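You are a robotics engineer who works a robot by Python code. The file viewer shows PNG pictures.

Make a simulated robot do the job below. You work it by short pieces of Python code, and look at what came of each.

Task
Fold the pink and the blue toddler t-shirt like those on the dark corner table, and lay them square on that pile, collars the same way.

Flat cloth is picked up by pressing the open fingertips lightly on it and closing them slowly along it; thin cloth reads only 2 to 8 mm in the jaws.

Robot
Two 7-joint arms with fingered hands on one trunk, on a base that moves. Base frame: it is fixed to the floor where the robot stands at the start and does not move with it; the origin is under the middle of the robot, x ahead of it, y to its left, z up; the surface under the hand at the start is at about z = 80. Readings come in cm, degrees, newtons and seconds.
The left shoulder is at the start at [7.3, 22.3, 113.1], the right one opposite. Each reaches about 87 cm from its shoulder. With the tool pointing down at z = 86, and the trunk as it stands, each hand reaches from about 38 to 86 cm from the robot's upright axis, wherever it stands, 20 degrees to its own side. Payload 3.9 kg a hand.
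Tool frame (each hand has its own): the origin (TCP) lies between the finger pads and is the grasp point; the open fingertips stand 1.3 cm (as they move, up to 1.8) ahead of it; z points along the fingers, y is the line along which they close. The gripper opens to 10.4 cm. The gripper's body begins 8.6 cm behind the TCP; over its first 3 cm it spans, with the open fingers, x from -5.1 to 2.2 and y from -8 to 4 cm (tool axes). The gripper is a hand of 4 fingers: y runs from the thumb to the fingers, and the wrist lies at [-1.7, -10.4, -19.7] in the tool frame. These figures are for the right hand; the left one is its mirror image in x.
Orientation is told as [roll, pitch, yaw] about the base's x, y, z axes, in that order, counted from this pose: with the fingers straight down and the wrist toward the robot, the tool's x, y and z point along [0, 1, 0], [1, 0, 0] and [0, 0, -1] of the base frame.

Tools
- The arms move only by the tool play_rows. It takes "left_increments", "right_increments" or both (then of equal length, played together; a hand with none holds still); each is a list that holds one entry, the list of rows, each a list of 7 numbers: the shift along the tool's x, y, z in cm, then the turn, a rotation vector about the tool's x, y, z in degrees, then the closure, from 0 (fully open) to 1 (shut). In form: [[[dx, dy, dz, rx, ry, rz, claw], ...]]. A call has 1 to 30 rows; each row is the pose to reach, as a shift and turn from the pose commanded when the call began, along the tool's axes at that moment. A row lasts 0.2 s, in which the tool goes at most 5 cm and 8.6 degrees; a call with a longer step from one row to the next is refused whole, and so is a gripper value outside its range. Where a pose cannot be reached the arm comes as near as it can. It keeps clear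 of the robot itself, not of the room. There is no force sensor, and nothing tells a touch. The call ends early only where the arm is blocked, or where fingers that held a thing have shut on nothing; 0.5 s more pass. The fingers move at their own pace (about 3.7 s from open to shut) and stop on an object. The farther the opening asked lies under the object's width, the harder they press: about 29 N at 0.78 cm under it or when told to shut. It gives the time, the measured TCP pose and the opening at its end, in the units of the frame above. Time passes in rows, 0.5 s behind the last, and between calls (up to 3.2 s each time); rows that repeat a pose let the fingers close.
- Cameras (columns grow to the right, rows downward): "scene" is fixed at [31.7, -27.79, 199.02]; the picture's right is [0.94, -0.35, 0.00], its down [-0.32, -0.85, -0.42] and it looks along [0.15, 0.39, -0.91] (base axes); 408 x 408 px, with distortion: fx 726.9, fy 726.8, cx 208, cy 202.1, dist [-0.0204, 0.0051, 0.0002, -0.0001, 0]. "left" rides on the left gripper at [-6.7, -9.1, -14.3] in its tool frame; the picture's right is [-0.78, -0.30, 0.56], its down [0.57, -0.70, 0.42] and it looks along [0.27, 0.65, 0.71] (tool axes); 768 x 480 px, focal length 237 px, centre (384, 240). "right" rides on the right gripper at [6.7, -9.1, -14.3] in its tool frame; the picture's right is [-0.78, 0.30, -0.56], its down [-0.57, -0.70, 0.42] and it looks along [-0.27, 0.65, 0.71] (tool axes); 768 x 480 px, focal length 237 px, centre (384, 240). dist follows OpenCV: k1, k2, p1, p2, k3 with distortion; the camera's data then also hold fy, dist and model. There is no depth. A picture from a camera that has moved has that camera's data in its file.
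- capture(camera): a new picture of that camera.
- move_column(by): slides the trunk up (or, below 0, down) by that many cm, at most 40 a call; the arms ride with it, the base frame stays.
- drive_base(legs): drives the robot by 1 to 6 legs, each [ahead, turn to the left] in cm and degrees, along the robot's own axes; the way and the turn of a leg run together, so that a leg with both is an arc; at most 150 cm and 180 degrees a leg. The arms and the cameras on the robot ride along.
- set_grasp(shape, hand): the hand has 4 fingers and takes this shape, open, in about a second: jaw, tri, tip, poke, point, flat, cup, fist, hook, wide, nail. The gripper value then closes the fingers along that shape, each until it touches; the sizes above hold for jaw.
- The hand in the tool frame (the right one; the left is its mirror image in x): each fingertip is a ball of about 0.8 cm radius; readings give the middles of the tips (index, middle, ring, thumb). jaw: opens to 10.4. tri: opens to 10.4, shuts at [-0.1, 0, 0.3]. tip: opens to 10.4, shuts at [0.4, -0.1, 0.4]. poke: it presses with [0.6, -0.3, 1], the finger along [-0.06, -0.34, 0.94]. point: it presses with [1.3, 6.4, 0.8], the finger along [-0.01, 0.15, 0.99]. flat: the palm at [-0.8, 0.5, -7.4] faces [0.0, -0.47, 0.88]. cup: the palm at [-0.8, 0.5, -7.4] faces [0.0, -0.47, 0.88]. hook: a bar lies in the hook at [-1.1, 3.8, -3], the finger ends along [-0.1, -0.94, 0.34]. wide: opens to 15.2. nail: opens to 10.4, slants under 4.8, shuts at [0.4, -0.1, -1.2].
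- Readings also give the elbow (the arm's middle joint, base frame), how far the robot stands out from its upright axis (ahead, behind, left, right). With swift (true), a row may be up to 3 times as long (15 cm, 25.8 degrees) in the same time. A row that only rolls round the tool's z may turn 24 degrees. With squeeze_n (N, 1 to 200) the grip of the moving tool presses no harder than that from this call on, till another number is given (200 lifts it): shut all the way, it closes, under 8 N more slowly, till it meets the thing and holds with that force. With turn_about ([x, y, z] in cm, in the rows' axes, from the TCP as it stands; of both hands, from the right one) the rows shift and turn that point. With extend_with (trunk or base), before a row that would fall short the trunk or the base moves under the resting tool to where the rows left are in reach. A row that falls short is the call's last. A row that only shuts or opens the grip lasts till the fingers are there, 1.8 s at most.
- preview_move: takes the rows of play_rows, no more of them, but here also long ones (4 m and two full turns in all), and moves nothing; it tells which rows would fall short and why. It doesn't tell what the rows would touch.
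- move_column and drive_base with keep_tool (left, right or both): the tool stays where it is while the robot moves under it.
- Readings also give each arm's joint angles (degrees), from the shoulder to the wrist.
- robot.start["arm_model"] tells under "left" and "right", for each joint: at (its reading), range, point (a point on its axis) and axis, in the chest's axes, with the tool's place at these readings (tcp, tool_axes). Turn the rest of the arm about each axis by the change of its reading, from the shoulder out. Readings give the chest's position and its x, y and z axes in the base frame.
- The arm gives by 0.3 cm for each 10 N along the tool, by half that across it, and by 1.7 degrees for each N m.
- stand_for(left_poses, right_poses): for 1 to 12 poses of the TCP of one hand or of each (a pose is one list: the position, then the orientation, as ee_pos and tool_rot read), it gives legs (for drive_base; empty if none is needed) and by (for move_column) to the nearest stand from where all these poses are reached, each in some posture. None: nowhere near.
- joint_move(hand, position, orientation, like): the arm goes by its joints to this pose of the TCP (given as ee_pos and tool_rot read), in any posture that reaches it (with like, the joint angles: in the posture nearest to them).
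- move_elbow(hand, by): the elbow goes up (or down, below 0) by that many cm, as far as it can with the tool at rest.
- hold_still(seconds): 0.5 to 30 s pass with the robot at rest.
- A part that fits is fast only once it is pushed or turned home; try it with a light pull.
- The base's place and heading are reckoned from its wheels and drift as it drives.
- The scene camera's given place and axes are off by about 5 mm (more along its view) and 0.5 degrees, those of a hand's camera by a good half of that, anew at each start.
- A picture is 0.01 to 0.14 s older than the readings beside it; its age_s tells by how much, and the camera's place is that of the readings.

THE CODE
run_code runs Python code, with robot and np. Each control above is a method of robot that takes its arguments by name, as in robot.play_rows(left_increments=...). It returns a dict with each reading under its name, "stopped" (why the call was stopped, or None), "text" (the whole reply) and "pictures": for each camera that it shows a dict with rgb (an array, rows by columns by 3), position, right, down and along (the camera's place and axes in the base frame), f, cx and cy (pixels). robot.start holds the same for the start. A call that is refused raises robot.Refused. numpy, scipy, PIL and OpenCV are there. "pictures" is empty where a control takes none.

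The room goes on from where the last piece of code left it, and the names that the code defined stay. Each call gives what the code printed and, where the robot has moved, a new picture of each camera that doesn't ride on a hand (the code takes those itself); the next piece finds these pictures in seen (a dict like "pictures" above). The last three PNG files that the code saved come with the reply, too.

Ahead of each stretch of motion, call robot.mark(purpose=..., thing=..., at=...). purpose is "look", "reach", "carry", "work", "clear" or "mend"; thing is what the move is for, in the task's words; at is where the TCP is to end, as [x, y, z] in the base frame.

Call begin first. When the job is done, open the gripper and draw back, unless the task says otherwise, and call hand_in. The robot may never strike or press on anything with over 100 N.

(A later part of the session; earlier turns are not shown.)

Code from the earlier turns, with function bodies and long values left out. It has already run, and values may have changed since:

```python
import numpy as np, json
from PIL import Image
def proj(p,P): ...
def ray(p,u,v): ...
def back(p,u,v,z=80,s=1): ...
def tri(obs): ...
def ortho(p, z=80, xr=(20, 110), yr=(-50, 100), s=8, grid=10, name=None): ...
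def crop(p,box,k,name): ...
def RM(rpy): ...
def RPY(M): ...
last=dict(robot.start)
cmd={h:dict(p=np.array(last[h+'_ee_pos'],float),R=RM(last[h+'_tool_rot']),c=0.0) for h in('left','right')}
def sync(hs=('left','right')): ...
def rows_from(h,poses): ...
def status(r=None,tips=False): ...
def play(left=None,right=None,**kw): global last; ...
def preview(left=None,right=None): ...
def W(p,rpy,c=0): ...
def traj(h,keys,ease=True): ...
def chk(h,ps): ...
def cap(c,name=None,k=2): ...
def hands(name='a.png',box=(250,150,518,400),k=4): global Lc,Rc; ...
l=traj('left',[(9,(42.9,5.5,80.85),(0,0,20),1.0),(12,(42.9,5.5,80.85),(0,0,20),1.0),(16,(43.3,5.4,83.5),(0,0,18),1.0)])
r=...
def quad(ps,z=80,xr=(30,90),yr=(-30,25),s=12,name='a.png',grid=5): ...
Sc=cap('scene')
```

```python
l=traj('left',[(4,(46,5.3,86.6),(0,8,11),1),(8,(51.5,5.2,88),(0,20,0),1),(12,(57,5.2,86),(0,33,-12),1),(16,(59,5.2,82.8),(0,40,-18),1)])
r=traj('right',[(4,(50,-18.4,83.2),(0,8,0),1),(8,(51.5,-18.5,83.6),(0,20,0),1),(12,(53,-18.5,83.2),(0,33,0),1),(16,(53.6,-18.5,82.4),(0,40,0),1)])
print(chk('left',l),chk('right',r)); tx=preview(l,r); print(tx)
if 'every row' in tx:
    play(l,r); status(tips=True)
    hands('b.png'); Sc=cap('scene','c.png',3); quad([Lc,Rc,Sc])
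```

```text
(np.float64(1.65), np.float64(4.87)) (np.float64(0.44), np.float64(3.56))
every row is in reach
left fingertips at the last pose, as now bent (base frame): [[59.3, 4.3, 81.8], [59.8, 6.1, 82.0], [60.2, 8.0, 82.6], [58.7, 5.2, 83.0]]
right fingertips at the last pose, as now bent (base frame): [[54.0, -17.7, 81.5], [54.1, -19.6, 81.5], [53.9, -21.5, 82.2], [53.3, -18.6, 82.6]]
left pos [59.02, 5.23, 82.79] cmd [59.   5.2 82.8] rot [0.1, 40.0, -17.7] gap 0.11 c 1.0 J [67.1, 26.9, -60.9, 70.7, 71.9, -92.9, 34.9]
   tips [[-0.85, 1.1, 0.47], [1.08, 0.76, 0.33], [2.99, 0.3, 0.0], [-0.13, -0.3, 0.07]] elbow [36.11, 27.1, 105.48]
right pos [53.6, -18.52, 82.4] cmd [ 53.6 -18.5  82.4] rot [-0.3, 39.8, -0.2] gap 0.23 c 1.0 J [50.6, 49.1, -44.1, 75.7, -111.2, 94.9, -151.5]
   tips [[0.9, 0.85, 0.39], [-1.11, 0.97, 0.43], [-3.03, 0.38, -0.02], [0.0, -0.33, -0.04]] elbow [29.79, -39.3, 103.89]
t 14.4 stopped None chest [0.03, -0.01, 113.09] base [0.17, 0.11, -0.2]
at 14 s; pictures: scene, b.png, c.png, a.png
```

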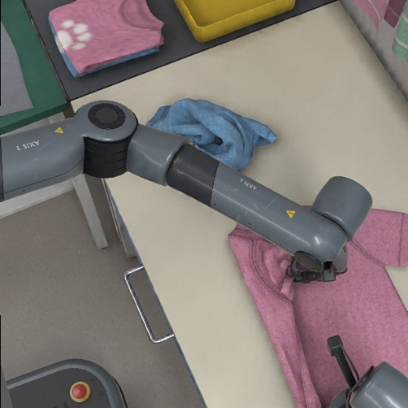

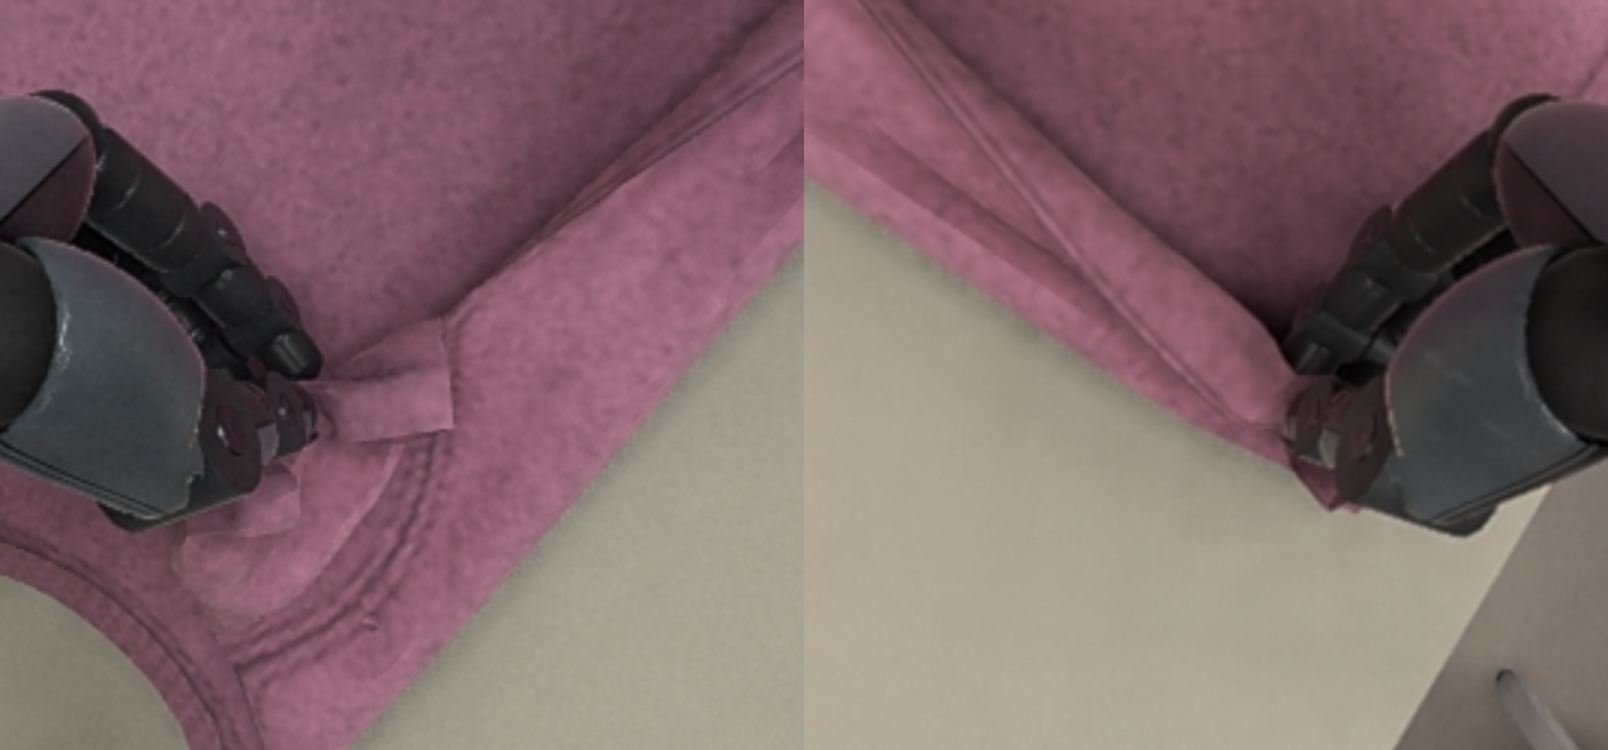

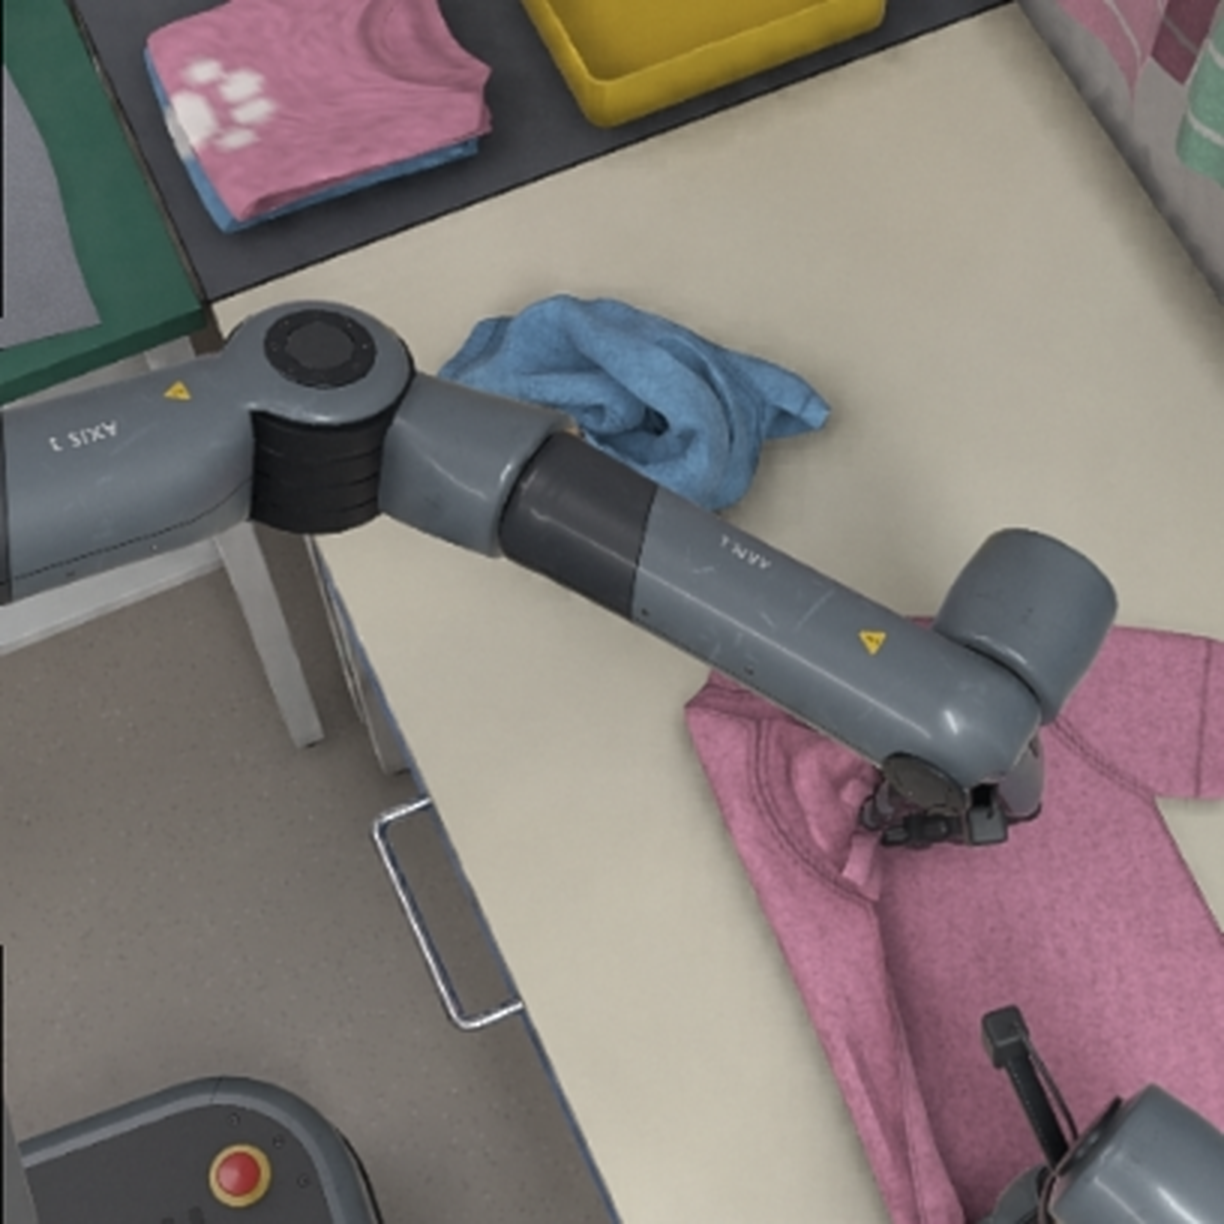

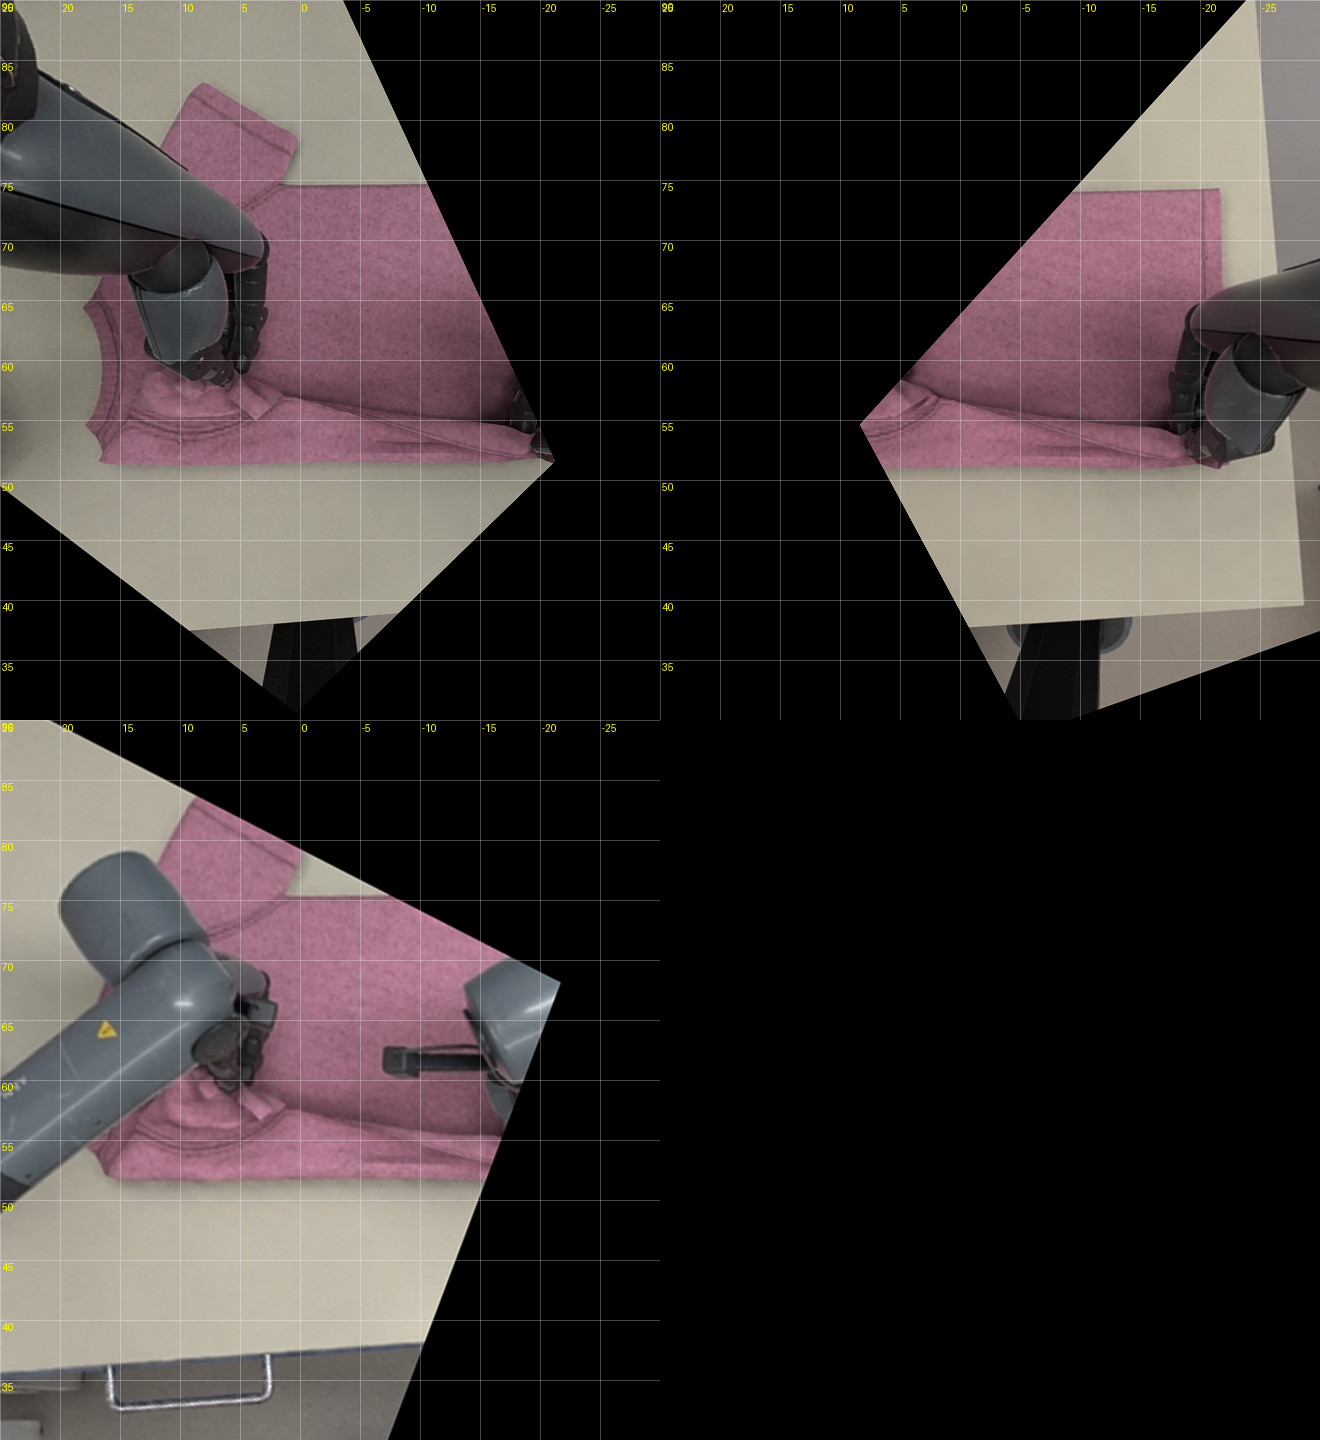

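```python
l=traj('left',[(4,(58.6,5.2,83.0),(0,40,-18),0.78),(9,(62.5,4.5,83.6),(0,36,-18),0.7),(14,(67,5,88),(0,20,-20),0.64)])
r=traj('right',[(4,(53.3,-18.5,82.8),(0,40,0),0.8),(9,(57.5,-18.5,83.3),(0,36,0),0.72),(14,(62,-18.5,88),(0,20,0),0.7)])
robot.mark(purpose='clear',thing='pink t-shirt, near side',at=[67,5,88])
print(chk('left',l),chk('right',r)); tx=preview(l,r); print(tx)
if 'every row' in tx:
    play(l,r); status(tips=True)
    hands('b.png'); Sc=cap('scene','c.png',3); quad([Lc,Rc,Sc])
```

```text
(np.float64(1.69), np.float64(4.47)) (np.float64(1.75), np.float64(4.43))
every row is in reach
left fingertips at the last pose, as now bent (base frame): [[67.5, 4.0, 87.2], [67.9, 5.8, 87.5], [68.3, 7.7, 87.9], [66.6, 5.0, 88.0]]
right fingertips at the last pose, as now bent (base frame): [[62.7, -17.7, 87.3], [62.8, -19.6, 87.3], [62.4, -21.5, 87.9], [61.7, -18.6, 88.1]]
left pos [66.94, 4.97, 88.07] cmd [67.  5. 88.] rot [-0.1, 20.0, -20.3] gap 3.5 c 0.64 J [70.3, 31.3, -59.5, 72.8, 65.3, -79.2, 31.8]
   tips [[-0.86, 2.62, 0.38], [1.03, 2.6, 0.46], [3.23, 2.61, 0.02], [0.08, -2.74, 0.33]] elbow [36.41, 28.71, 107.78]
right pos [61.99, -18.52, 88.04] cmd [ 62.  -18.5  88. ] rot [0.1, 19.9, 0.2] gap 3.17 c 0.7 J [55.2, 50.5, -40.4, 76.8, -118.3, 84.7, -151.8]
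   tips [[0.83, 2.25, 0.37], [-1.2, 2.27, 0.36], [-3.08, 2.25, 0.02], [-0.08, -2.41, 0.32]] elbow [30.7, -39.42, 106.09]
t 17.5 stopped None chest [-0.0, -0.03, 113.02] base [0.17, 0.11, -0.2]
at 18 s; pictures: scene, b.png, c.png, a.png
```

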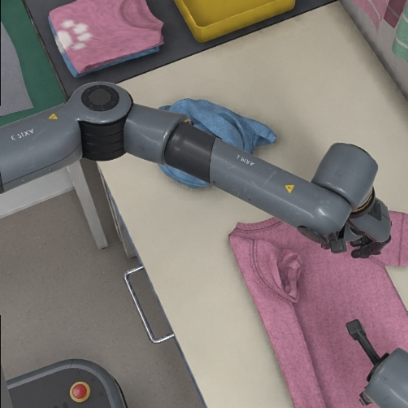

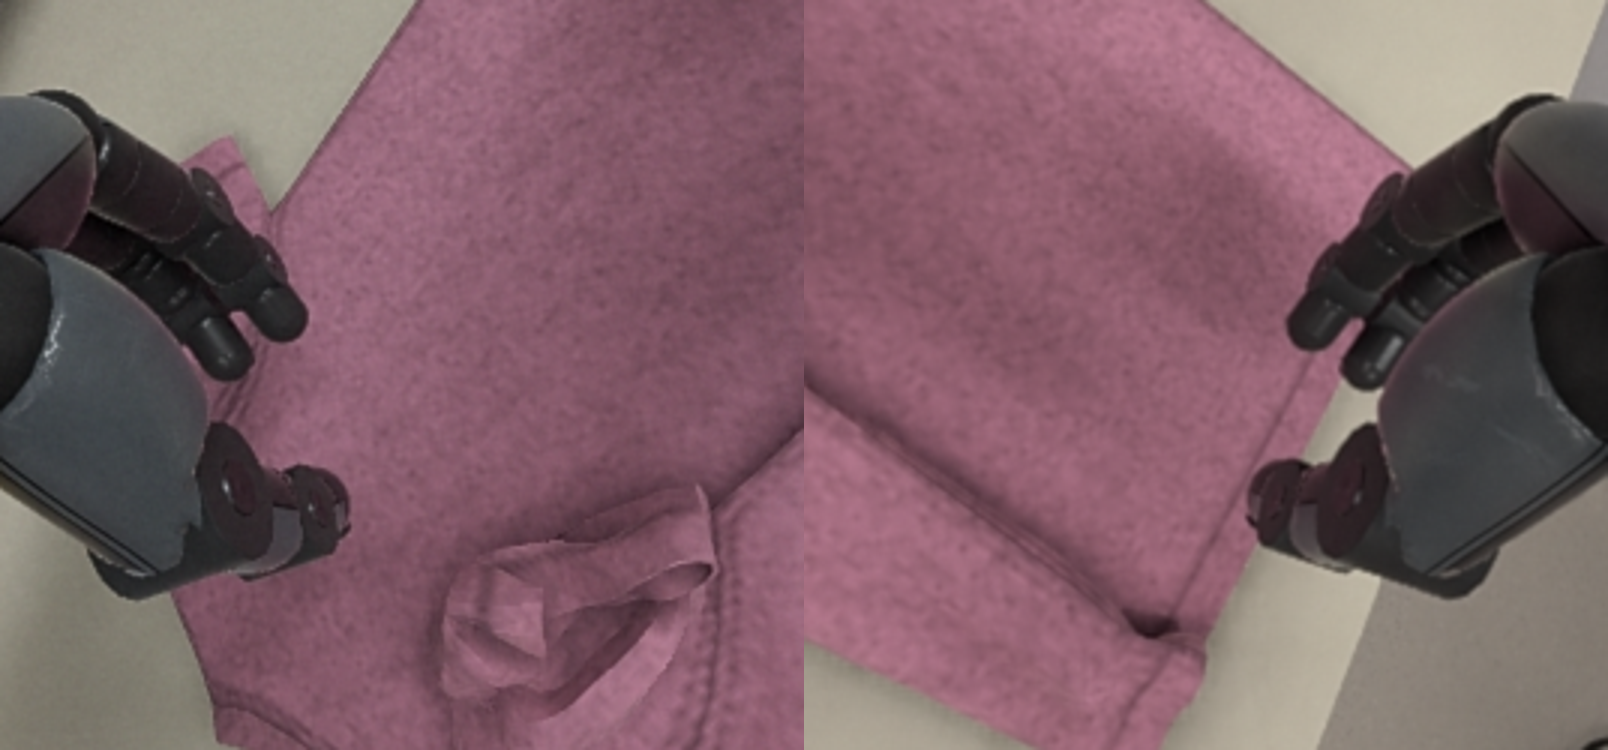

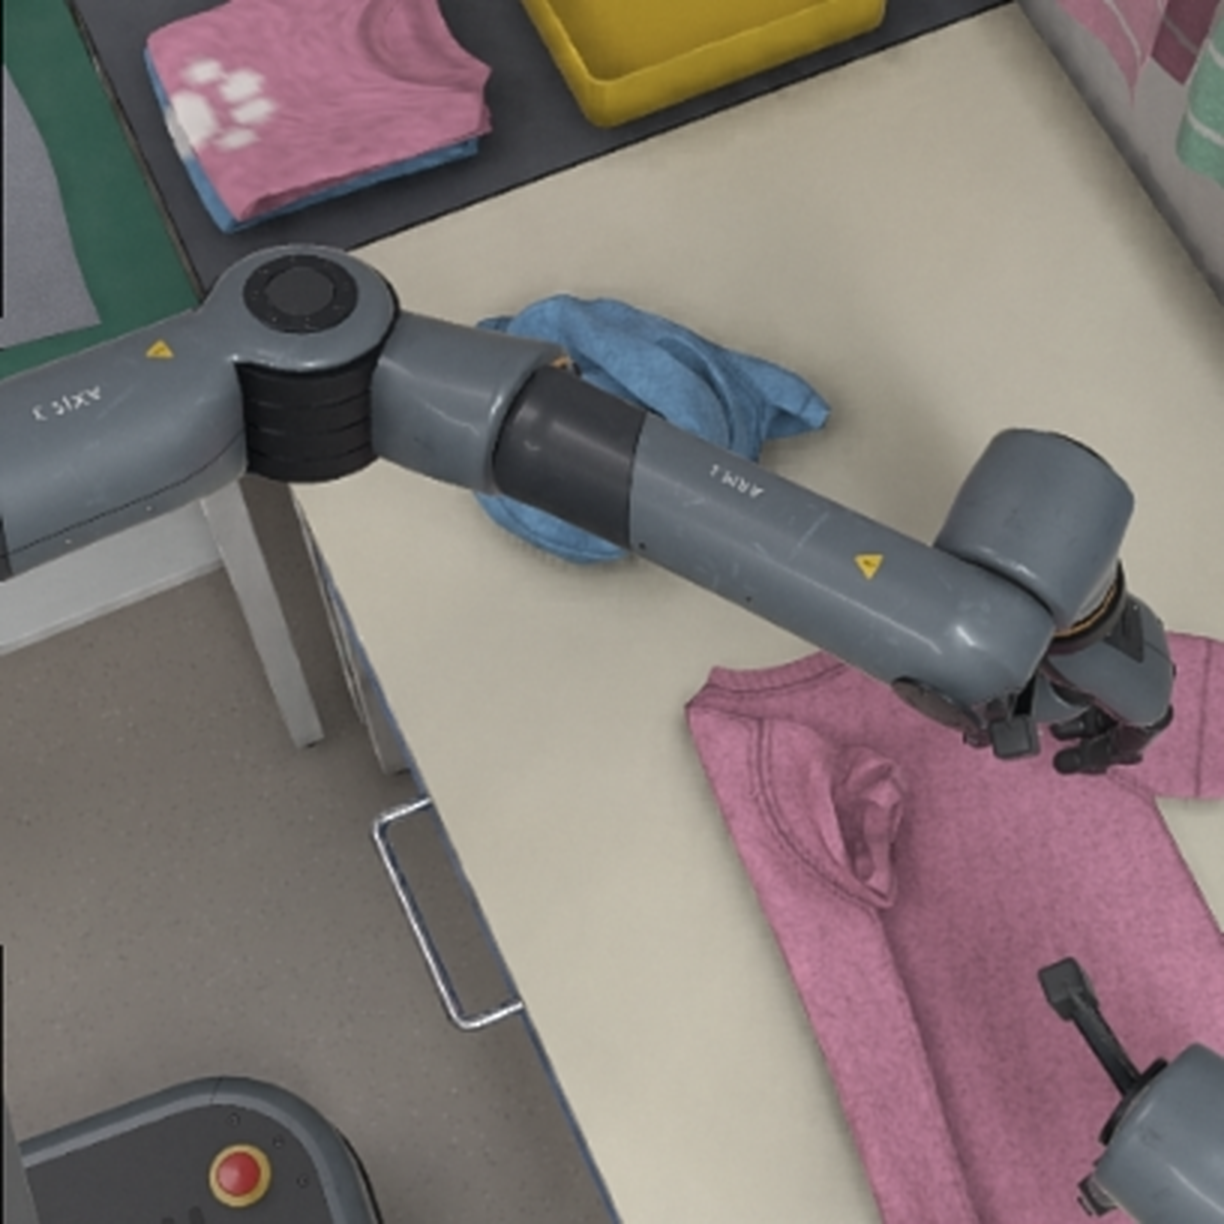

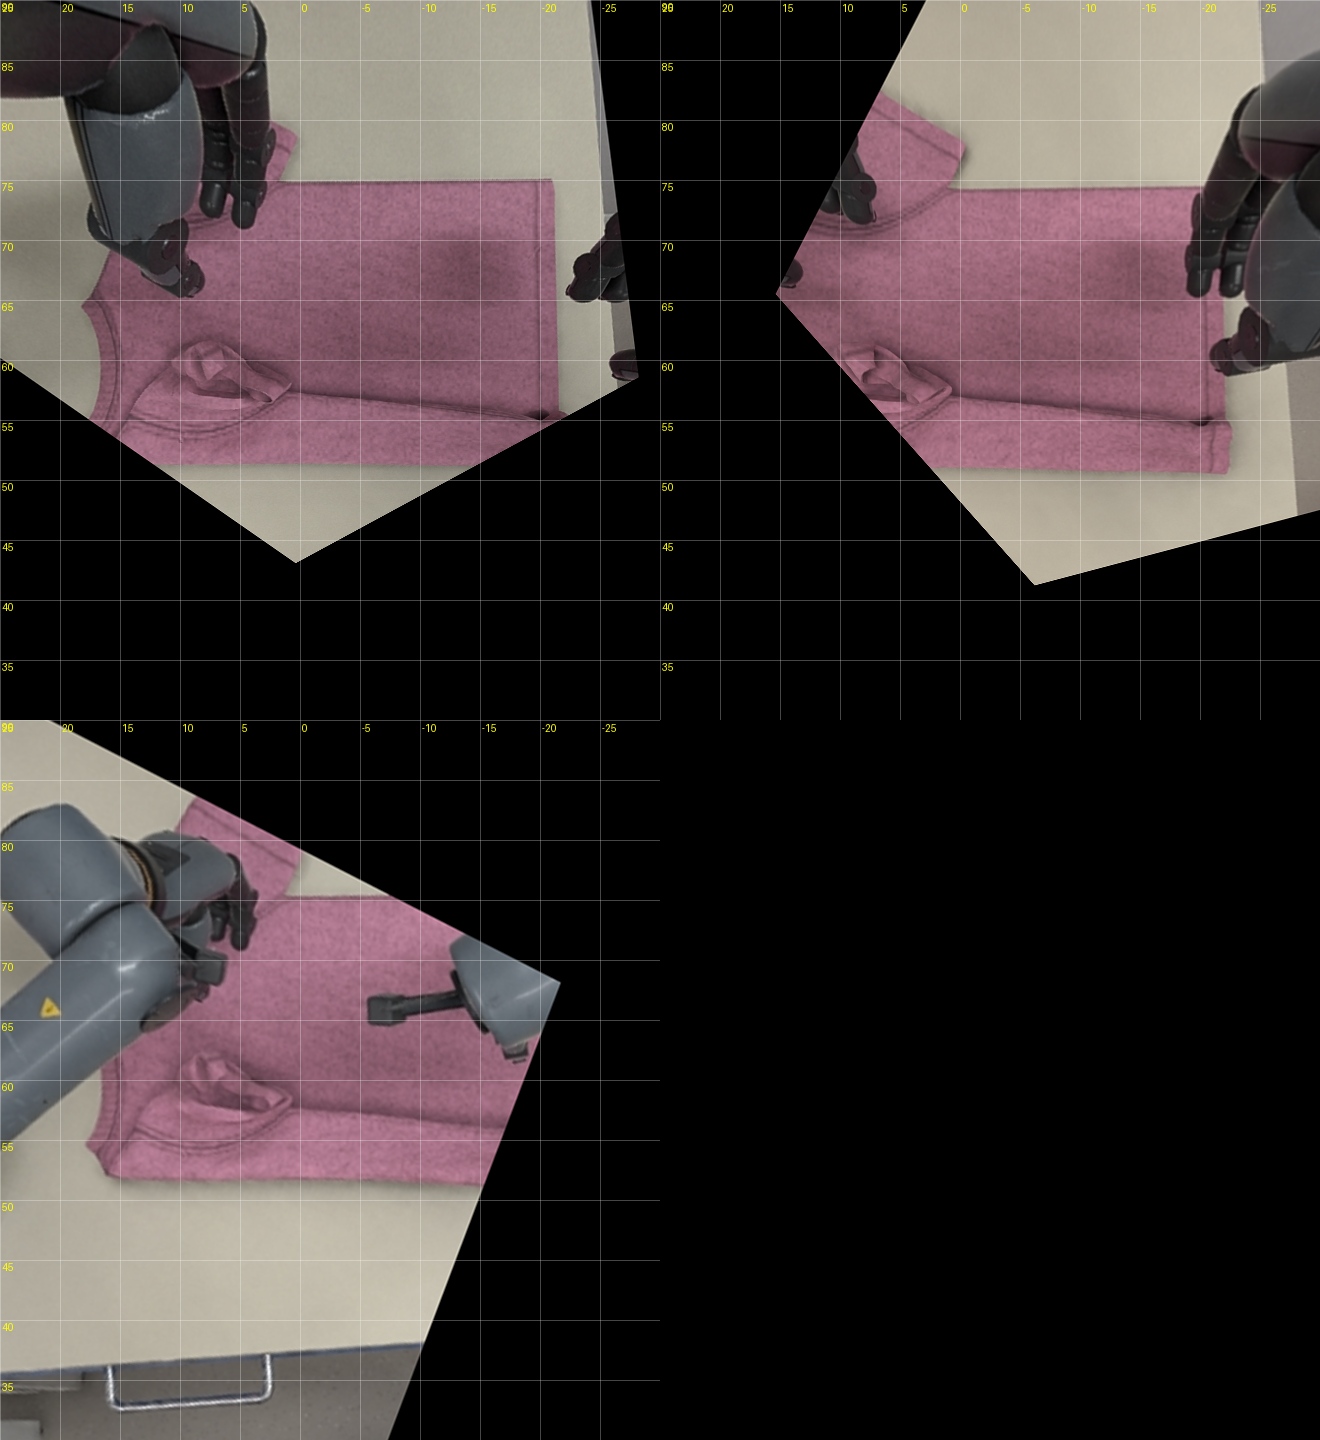

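```python
def zoom(p,P,half=50,k=8):
    u,v=proj(p,P); u=int(round(u));v=int(round(v))
    im=Image.fromarray(p['rgb']).crop((u-half,v-half,u+half,v+half)).resize((2*half*k,2*half*k),Image.BICUBIC)
    return im,(u-half,v-half)
def zooms(ps,P,cm=8,size=640,name='a.png',gain=True):
    M=Image.new('RGB',(size*len(ps),size)); info=[]
    for i,p in enumerate(ps):
        d=np.array(P)-p['position']; zc=d@p['along']; half=max(8,int(cm*p['f']/zc))
        im,o=zoom(p,P,half,1); im=im.resize((size,size),Image.BICUBIC)
        if gain:
            a=np.asarray(im).astype(float); lo,hi=np.percentile(a,0.5),np.percentile(a,99.8); im=Image.fromarray(np.clip((a-lo)/(hi-lo)*255,0,255).astype(np.uint8))
        M.paste(im,(i*size,0)); info.append((p,o,2*half/size,i*size))
    M.save(name)
    global ZI; ZI=info
def zp(u,v,size=640):
    p,o,s,x0=ZI[int(u//size)]
    return (p,o[0]+(u-x0)*s,o[1]+v*s)
zooms([Lc,Rc,Sc],(58.5,6,81))
```

```text
at 18 s; pictures: a.png
```

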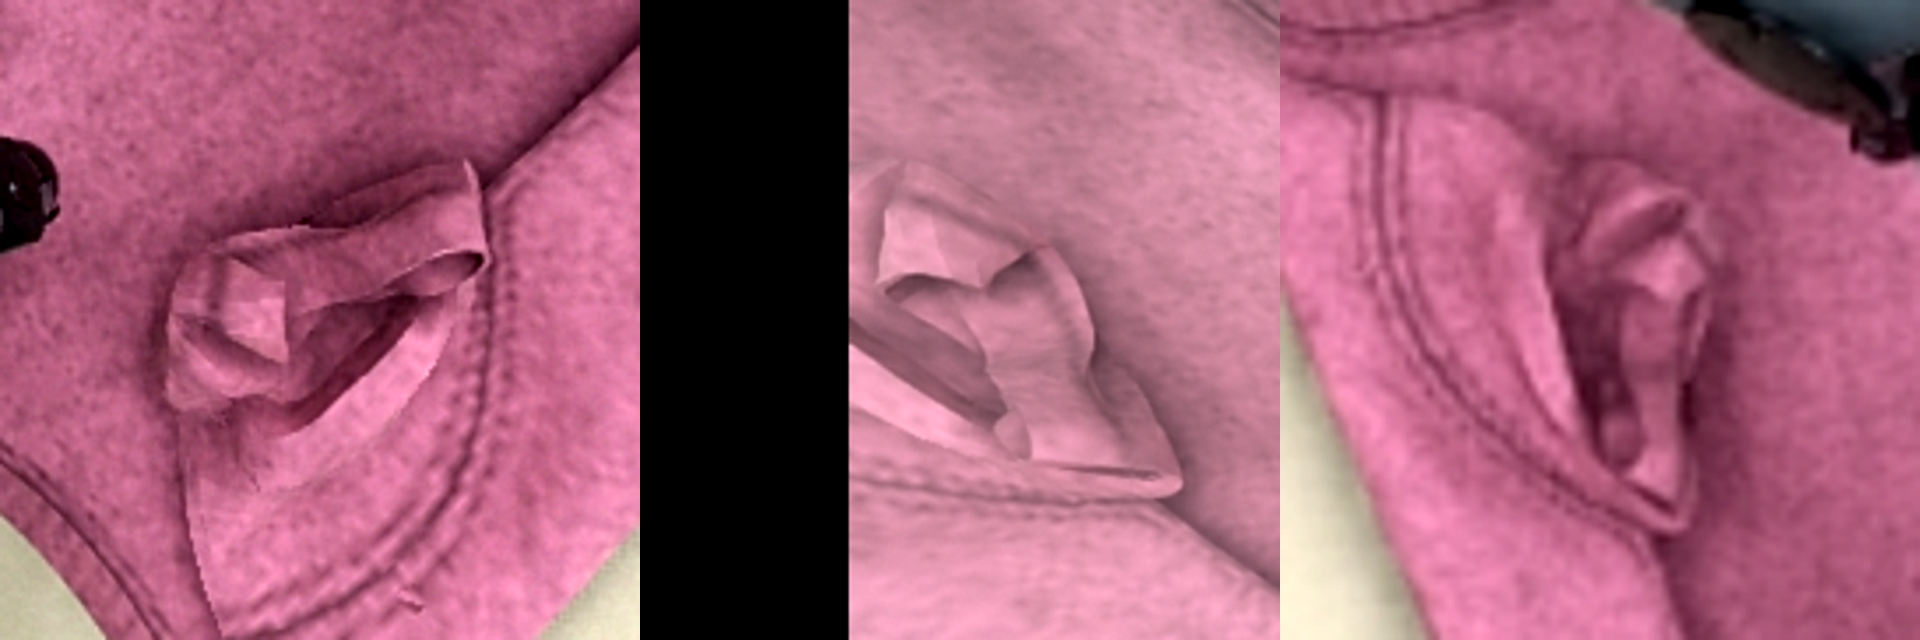

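```python
for nm,o in {'tipA':[zp(289,362),zp(878,285)],'tipB':[zp(286,283),zp(982,289)],'low corner':[zp(487,258),zp(1030,458)],'fold low':[zp(467,160),zp(1182,485)],'fold top':[zp(228,255),zp(1000,225)],'pit':[zp(487,195),zp(1150,497)]}.items():
    print(nm,tri(o))
for pt in (0,-10,-20):
    print(pt,preview(left=[W((78,5,86),(0,pt,-25)),W((79,3.5,81),(0,pt,-25))]))
```

```text
tipA (array([58.3520648 ,  7.3258014 , 81.14458573]), [np.float64(0.11), np.float64(0.11)])
tipB (array([59.49017901,  5.72576926, 81.6830195 ]), [np.float64(0.13), np.float64(0.13)])
low corner (array([56.74949751,  2.21970004, 81.85248749]), [np.float64(0.13), np.float64(0.13)])
fold low (array([57.92546336,  0.76719438, 79.88564804]), [np.float64(0.18), np.float64(0.18)])
fold top (array([60.89360406,  5.91690664, 82.58108158]), [np.float64(0.12), np.float64(0.12)])
pit (array([57.17437587,  1.17749362, 79.65571429]), [np.float64(0.11), np.float64(0.11)])
0 every row is in reach
left fingertips at the last pose, as now bent (base frame): [[80.9, 1.6, 80.6], [81.8, 3.4, 80.6], [82.7, 5.3, 81.1], [76.5, 4.6, 80.7]]
-10 every row is in reach
left fingertips at the last pose, as now bent (base frame): [[81.0, 1.6, 81.1], [81.8, 3.4, 81.1], [82.6, 5.3, 81.5], [76.6, 4.6, 80.3]]
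-20 every row is in reach
left fingertips at the last pose, as now bent (base frame): [[80.9, 1.6, 81.6], [81.8, 3.4, 81.6], [82.5, 5.4, 81.9], [76.8, 4.5, 79.8]]
at 18 s; pictures: scene
```

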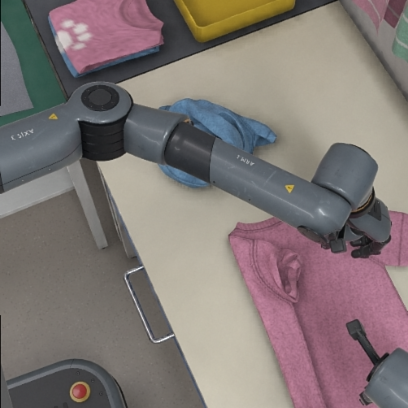

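```python
l=traj('left',[(6,(54,6.8,86),(0,10,-25),0.64),(9,(52.8,6.8,82.6),(0,10,-25),0.64),(15,(58.5,4.8,82.4),(0,10,-25),0.64),(20,(64,2.8,82.3),(0,10,-25),0.64),(24,(70,4,86),(0,5,-27),0.7),(29,(78.5,5.3,85),(0,0,-28),0.72)])
r=[(cmd['right']['p'],cmd['right']['R'],cmd['right']['c'])]*17+traj('right',[(12,(72.6,-18.3,85),(0,0,0),0.76)])
robot.mark(purpose='mend',thing='pink t-shirt, smooth the curled cuff',at=[64,2.8,82.3])
print(chk('left',l),chk('right',r)); tx=preview(l,r); print(tx)
if 'every row' in tx:
    play(l,r); status(tips=True)
    hands('b.png'); Sc=cap('scene','c.png',3); quad([Lc,Rc,Sc])
```

```text
(np.float64(3.1), np.float64(2.69)) (np.float64(1.36), np.float64(2.48))
every row is in reach
left fingertips at the last pose, as now bent (base frame): [[80.3, 3.3, 84.6], [81.3, 5.1, 84.7], [82.3, 6.9, 85.1], [76.1, 6.6, 84.7]]
right fingertips at the last pose, as now bent (base frame): [[74.9, -17.4, 84.6], [74.9, -19.4, 84.6], [74.9, -21.4, 85.0], [70.2, -18.3, 84.7]]
left pos [78.45, 5.26, 85.07] cmd [78.5  5.3 85. ] rot [-0.1, 0.1, -28.1] gap 2.77 c 0.72 J [71.6, 21.2, -58.1, 45.5, 64.7, -50.7, 8.3]
   tips [[-0.91, 2.17, 0.41], [1.07, 2.31, 0.38], [3.1, 2.35, 0.02], [0.05, -2.26, 0.28]] elbow [37.0, 23.72, 106.8]
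right pos [72.52, -18.33, 84.97] cmd [ 72.6 -18.3  85. ] rot [-0.1, 0.2, -0.1] gap 2.7 c 0.76 J [56.5, 44.3, -42.9, 65.5, -130.1, 61.2, -152.5]
   tips [[0.96, 2.0, 0.43], [-1.1, 2.14, 0.4], [-3.13, 2.17, -0.02], [-0.02, -2.17, 0.2]] elbow [32.1, -36.71, 104.9]
t 23.7 stopped None chest [0.02, -0.06, 112.94] base [0.17, 0.11, -0.2]
at 24 s; pictures: scene, b.png, c.png, a.png
```

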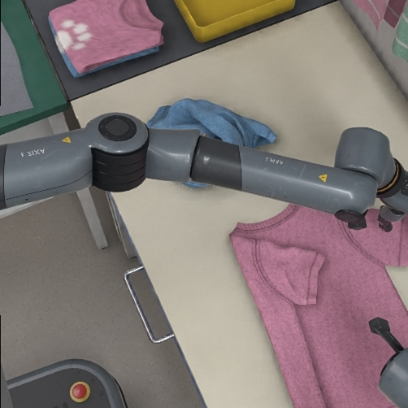

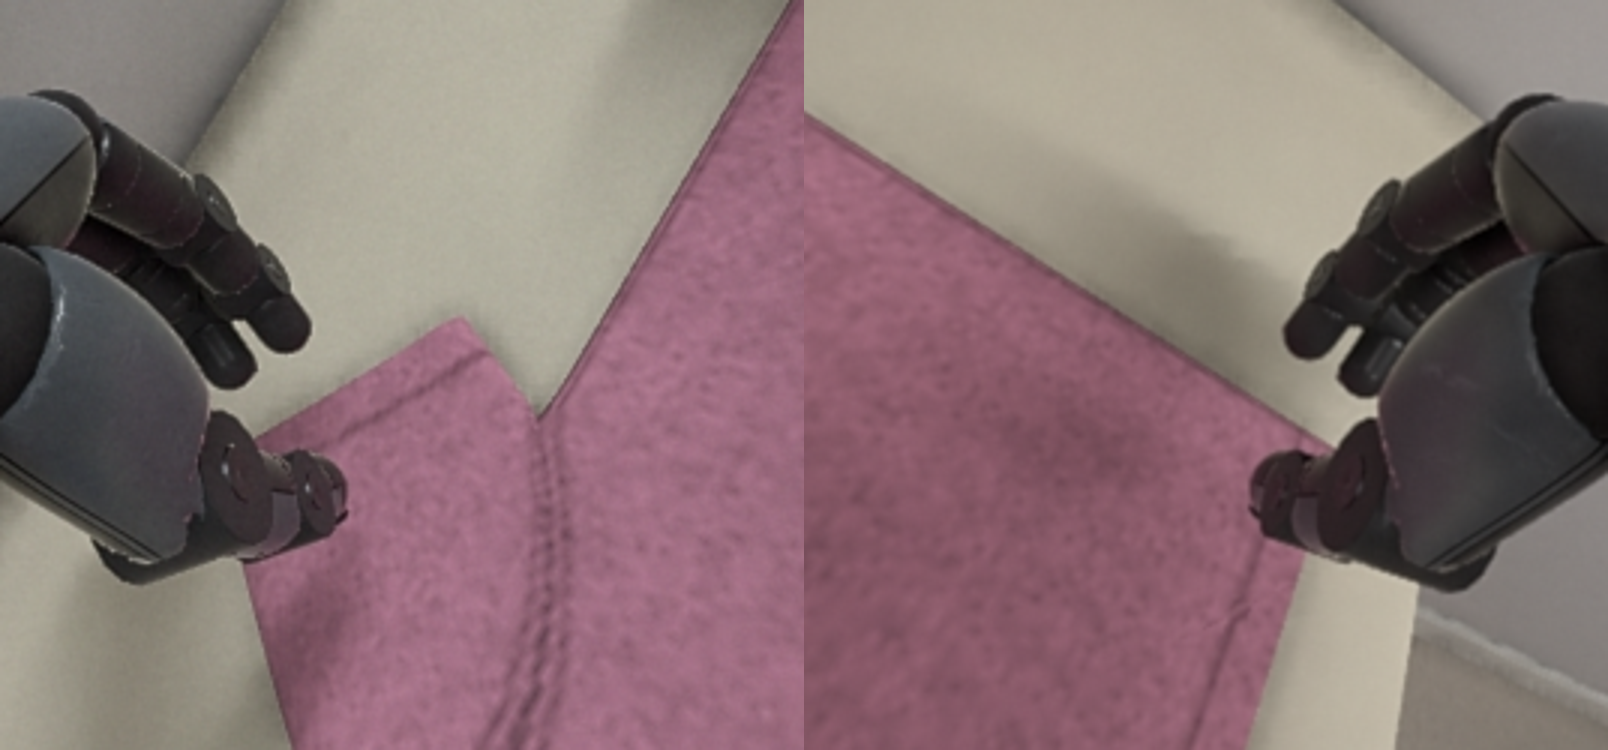

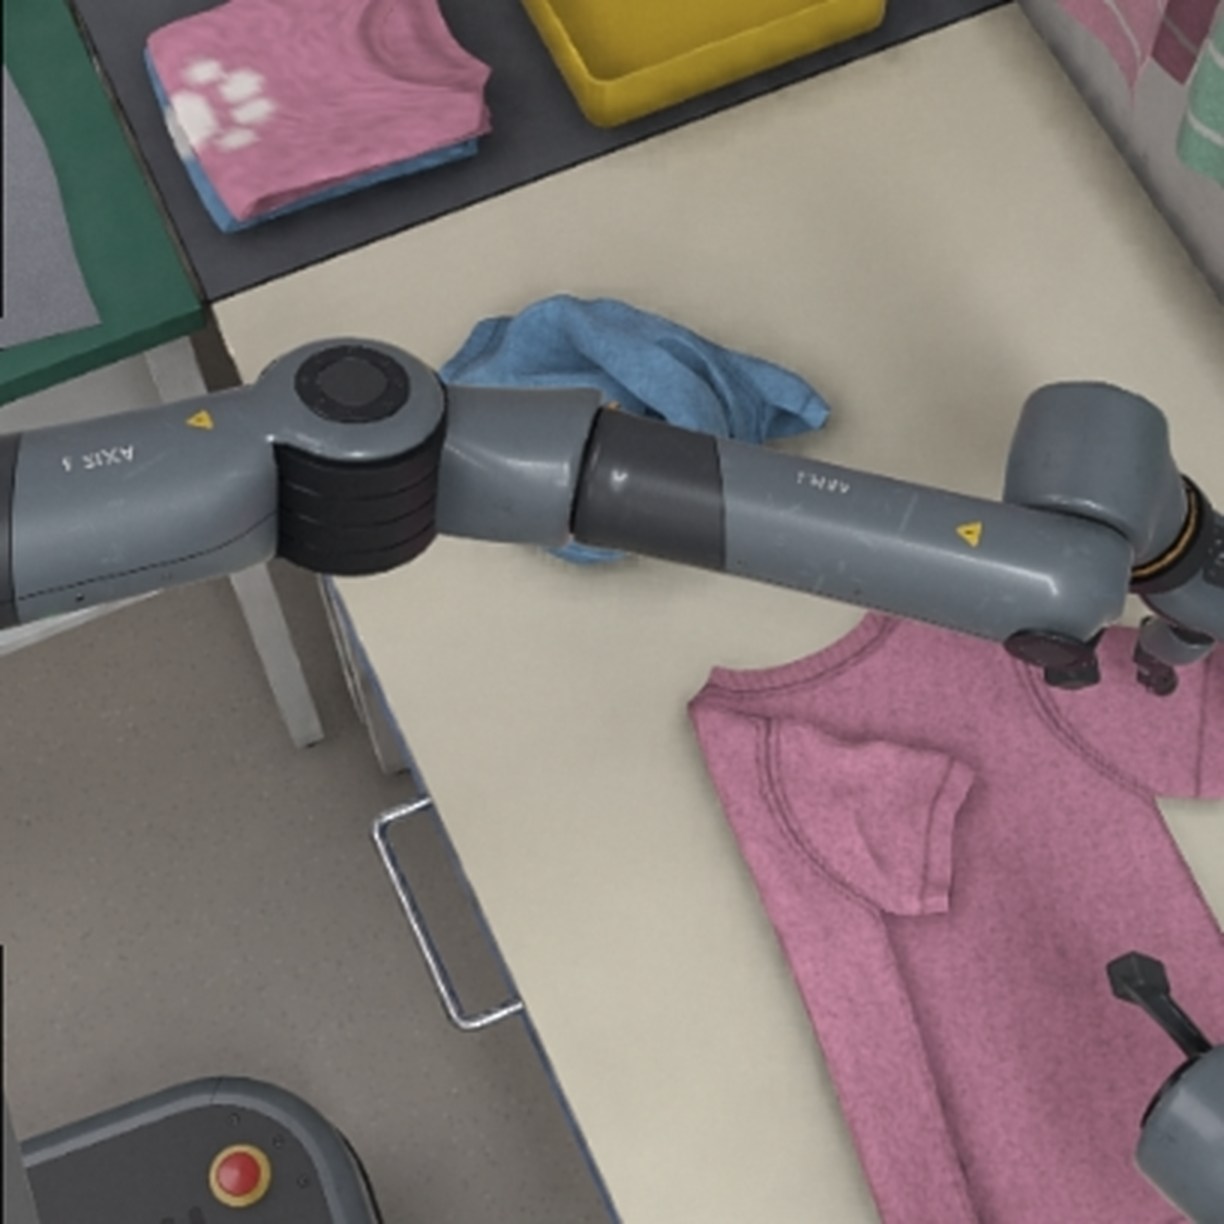

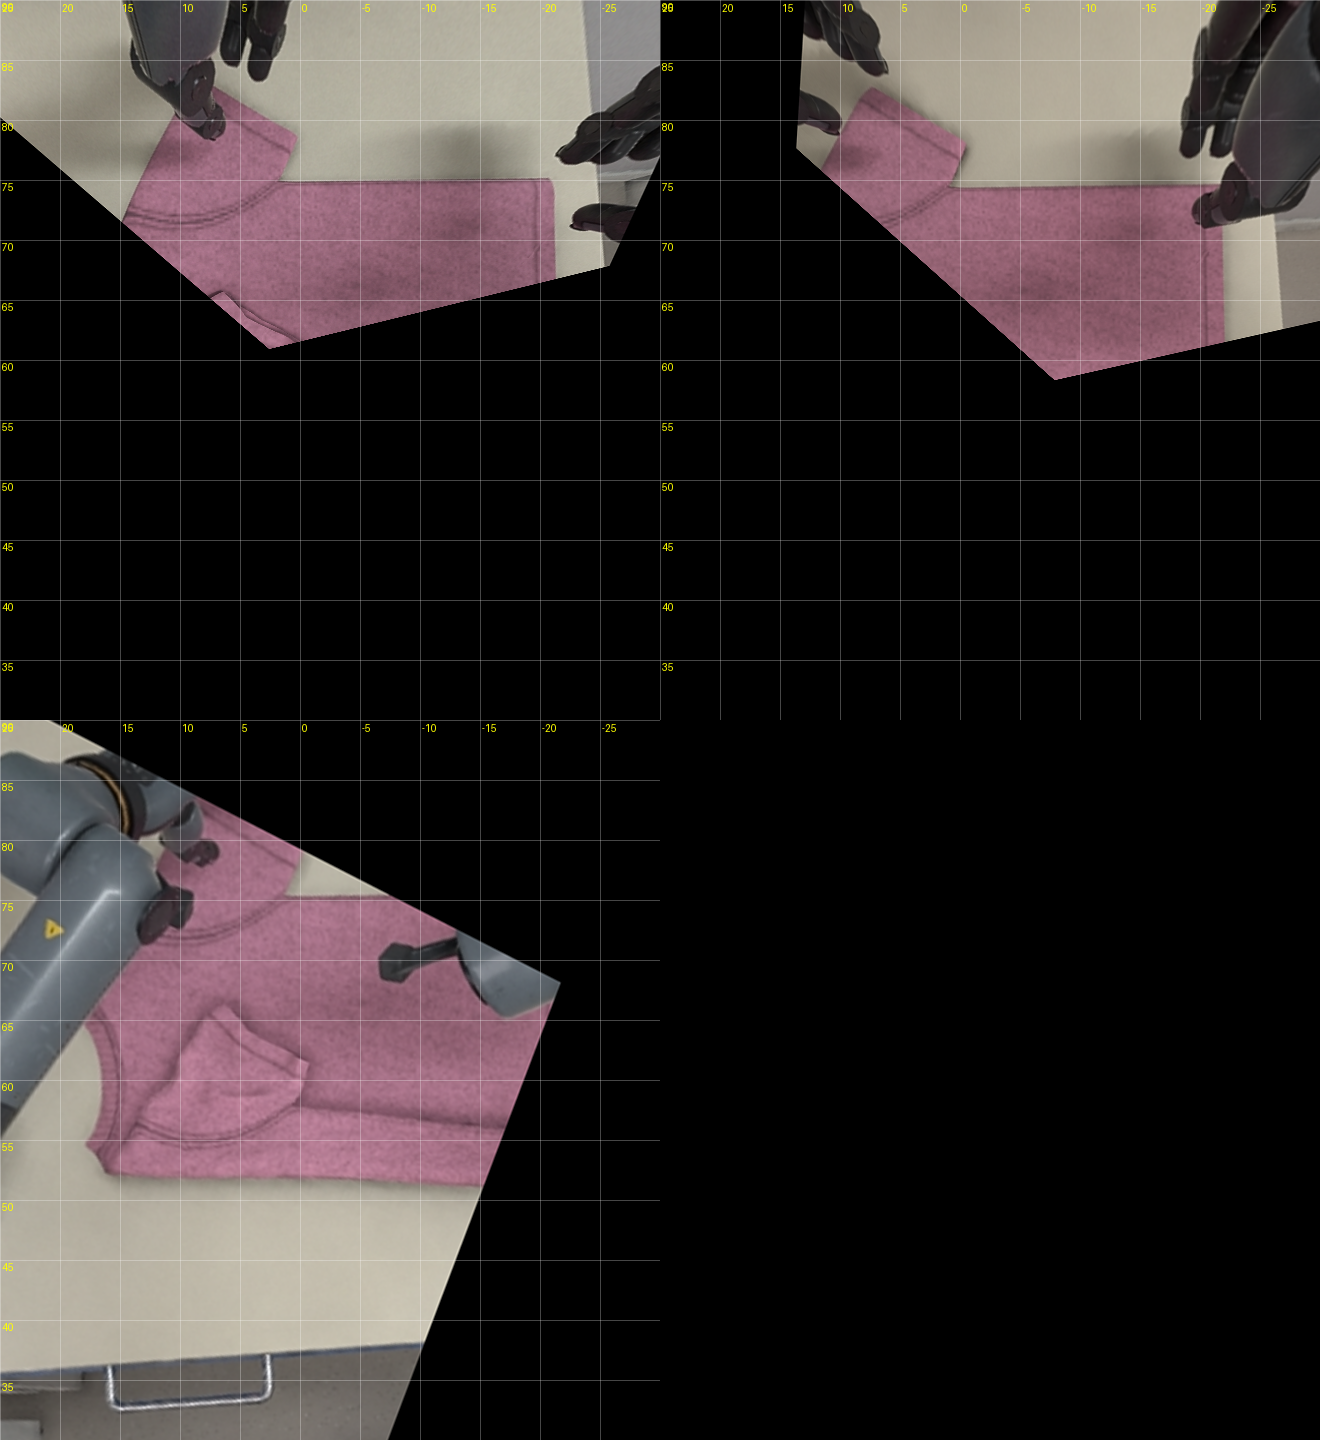

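```python
robot.mark(purpose='reach',thing='pink t-shirt, far sleeve and hem corner',at=[78.6,5.2,80.9])
l=traj('left',[(4,(78.6,5.2,81.6),(0,0,-28),0.72),(7,(78.6,5.2,80.85),(0,0,-28),0.72)])
r=traj('right',[(4,(72.7,-18.6,81.6),(0,0,0),0.76),(7,(72.7,-18.6,80.8),(0,0,0),0.76)])
play(l,r); status()
dl=last['left_ee_pos'][2]-80.85; dr=last['right_ee_pos'][2]-80.8
print(dl,dr)
zl=80.85 if dl>0.1 else 80.6; zr=80.8 if dr>0.1 else 80.55
robot.mark(purpose='work',thing='pink t-shirt, fold far side',at=[60.7,5,83])
l=traj('left',[(1,(78.6,5.2,zl),(0,0,-28),0.74),(8,(77.7,5.7,zl),(0,0,-28),1.0),(11,(77.7,5.7,zl),(0,0,-28),1.0),(15,(76.7,5.7,83.5),(0,-3,-25),1.0)])
r=traj('right',[(1,(72.7,-18.6,zr),(0,0,0),0.78),(8,(71.8,-18.6,zr),(0,0,0),1.0),(11,(71.8,-18.6,zr),(0,0,0),1.0),(15,(71.0,-18.6,82.3),(0,-3,0),1.0)])
play(l,r); status(tips=True)
hands('b.png'); Sc=cap('scene'); quad([Lc,Rc,Sc])
```

```text
left pos [78.59, 5.21, 80.94] cmd [78.6   5.2  80.85] rot [-0.1, 0.0, -28.1] gap 2.77 c 0.72 J [70.7, 16.1, -58.6, 36.7, 65.7, -45.9, 4.0]
right pos [72.67, -18.62, 80.94] cmd [ 72.7 -18.6  80.8] rot [-0.1, 0.2, 0.0] gap 2.58 c 0.76 J [54.6, 42.3, -44.5, 61.8, -131.1, 56.4, -153.1]
t 25.6 stopped None chest [-0.02, -0.02, 112.94] base [0.17, 0.11, -0.2]
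0.09000000000000341 0.14000000000000057
left pos [76.73, 5.71, 83.6] cmd [76.7  5.7 83.5] rot [0.0, -3.2, -24.9] gap 0.29 c 1.0 J [64.7, 28.0, -59.9, 60.6, 54.9, -48.0, 22.2]
   tips [[-0.82, 1.06, 0.42], [1.12, 1.04, 0.4], [3.0, 0.38, 0.01], [-0.02, -0.1, 0.07]] elbow [35.6, 28.01, 104.5]
right pos [71.01, -18.59, 82.26] cmd [ 71.  -18.6  82.3] rot [0.2, -2.8, 0.0] gap 0.32 c 1.0 J [50.8, 46.3, -42.5, 72.0, -134.3, 57.3, -148.2]
   tips [[0.82, 1.0, 0.43], [-1.08, 1.07, 0.38], [-2.91, 0.39, 0.03], [-0.1, -0.05, 0.01]] elbow [30.28, -38.29, 103.19]
t 29.6 stopped None chest [0.02, -0.03, 113.03] base [0.17, 0.11, -0.2]
at 30 s; pictures: scene, b.png, a.png
```

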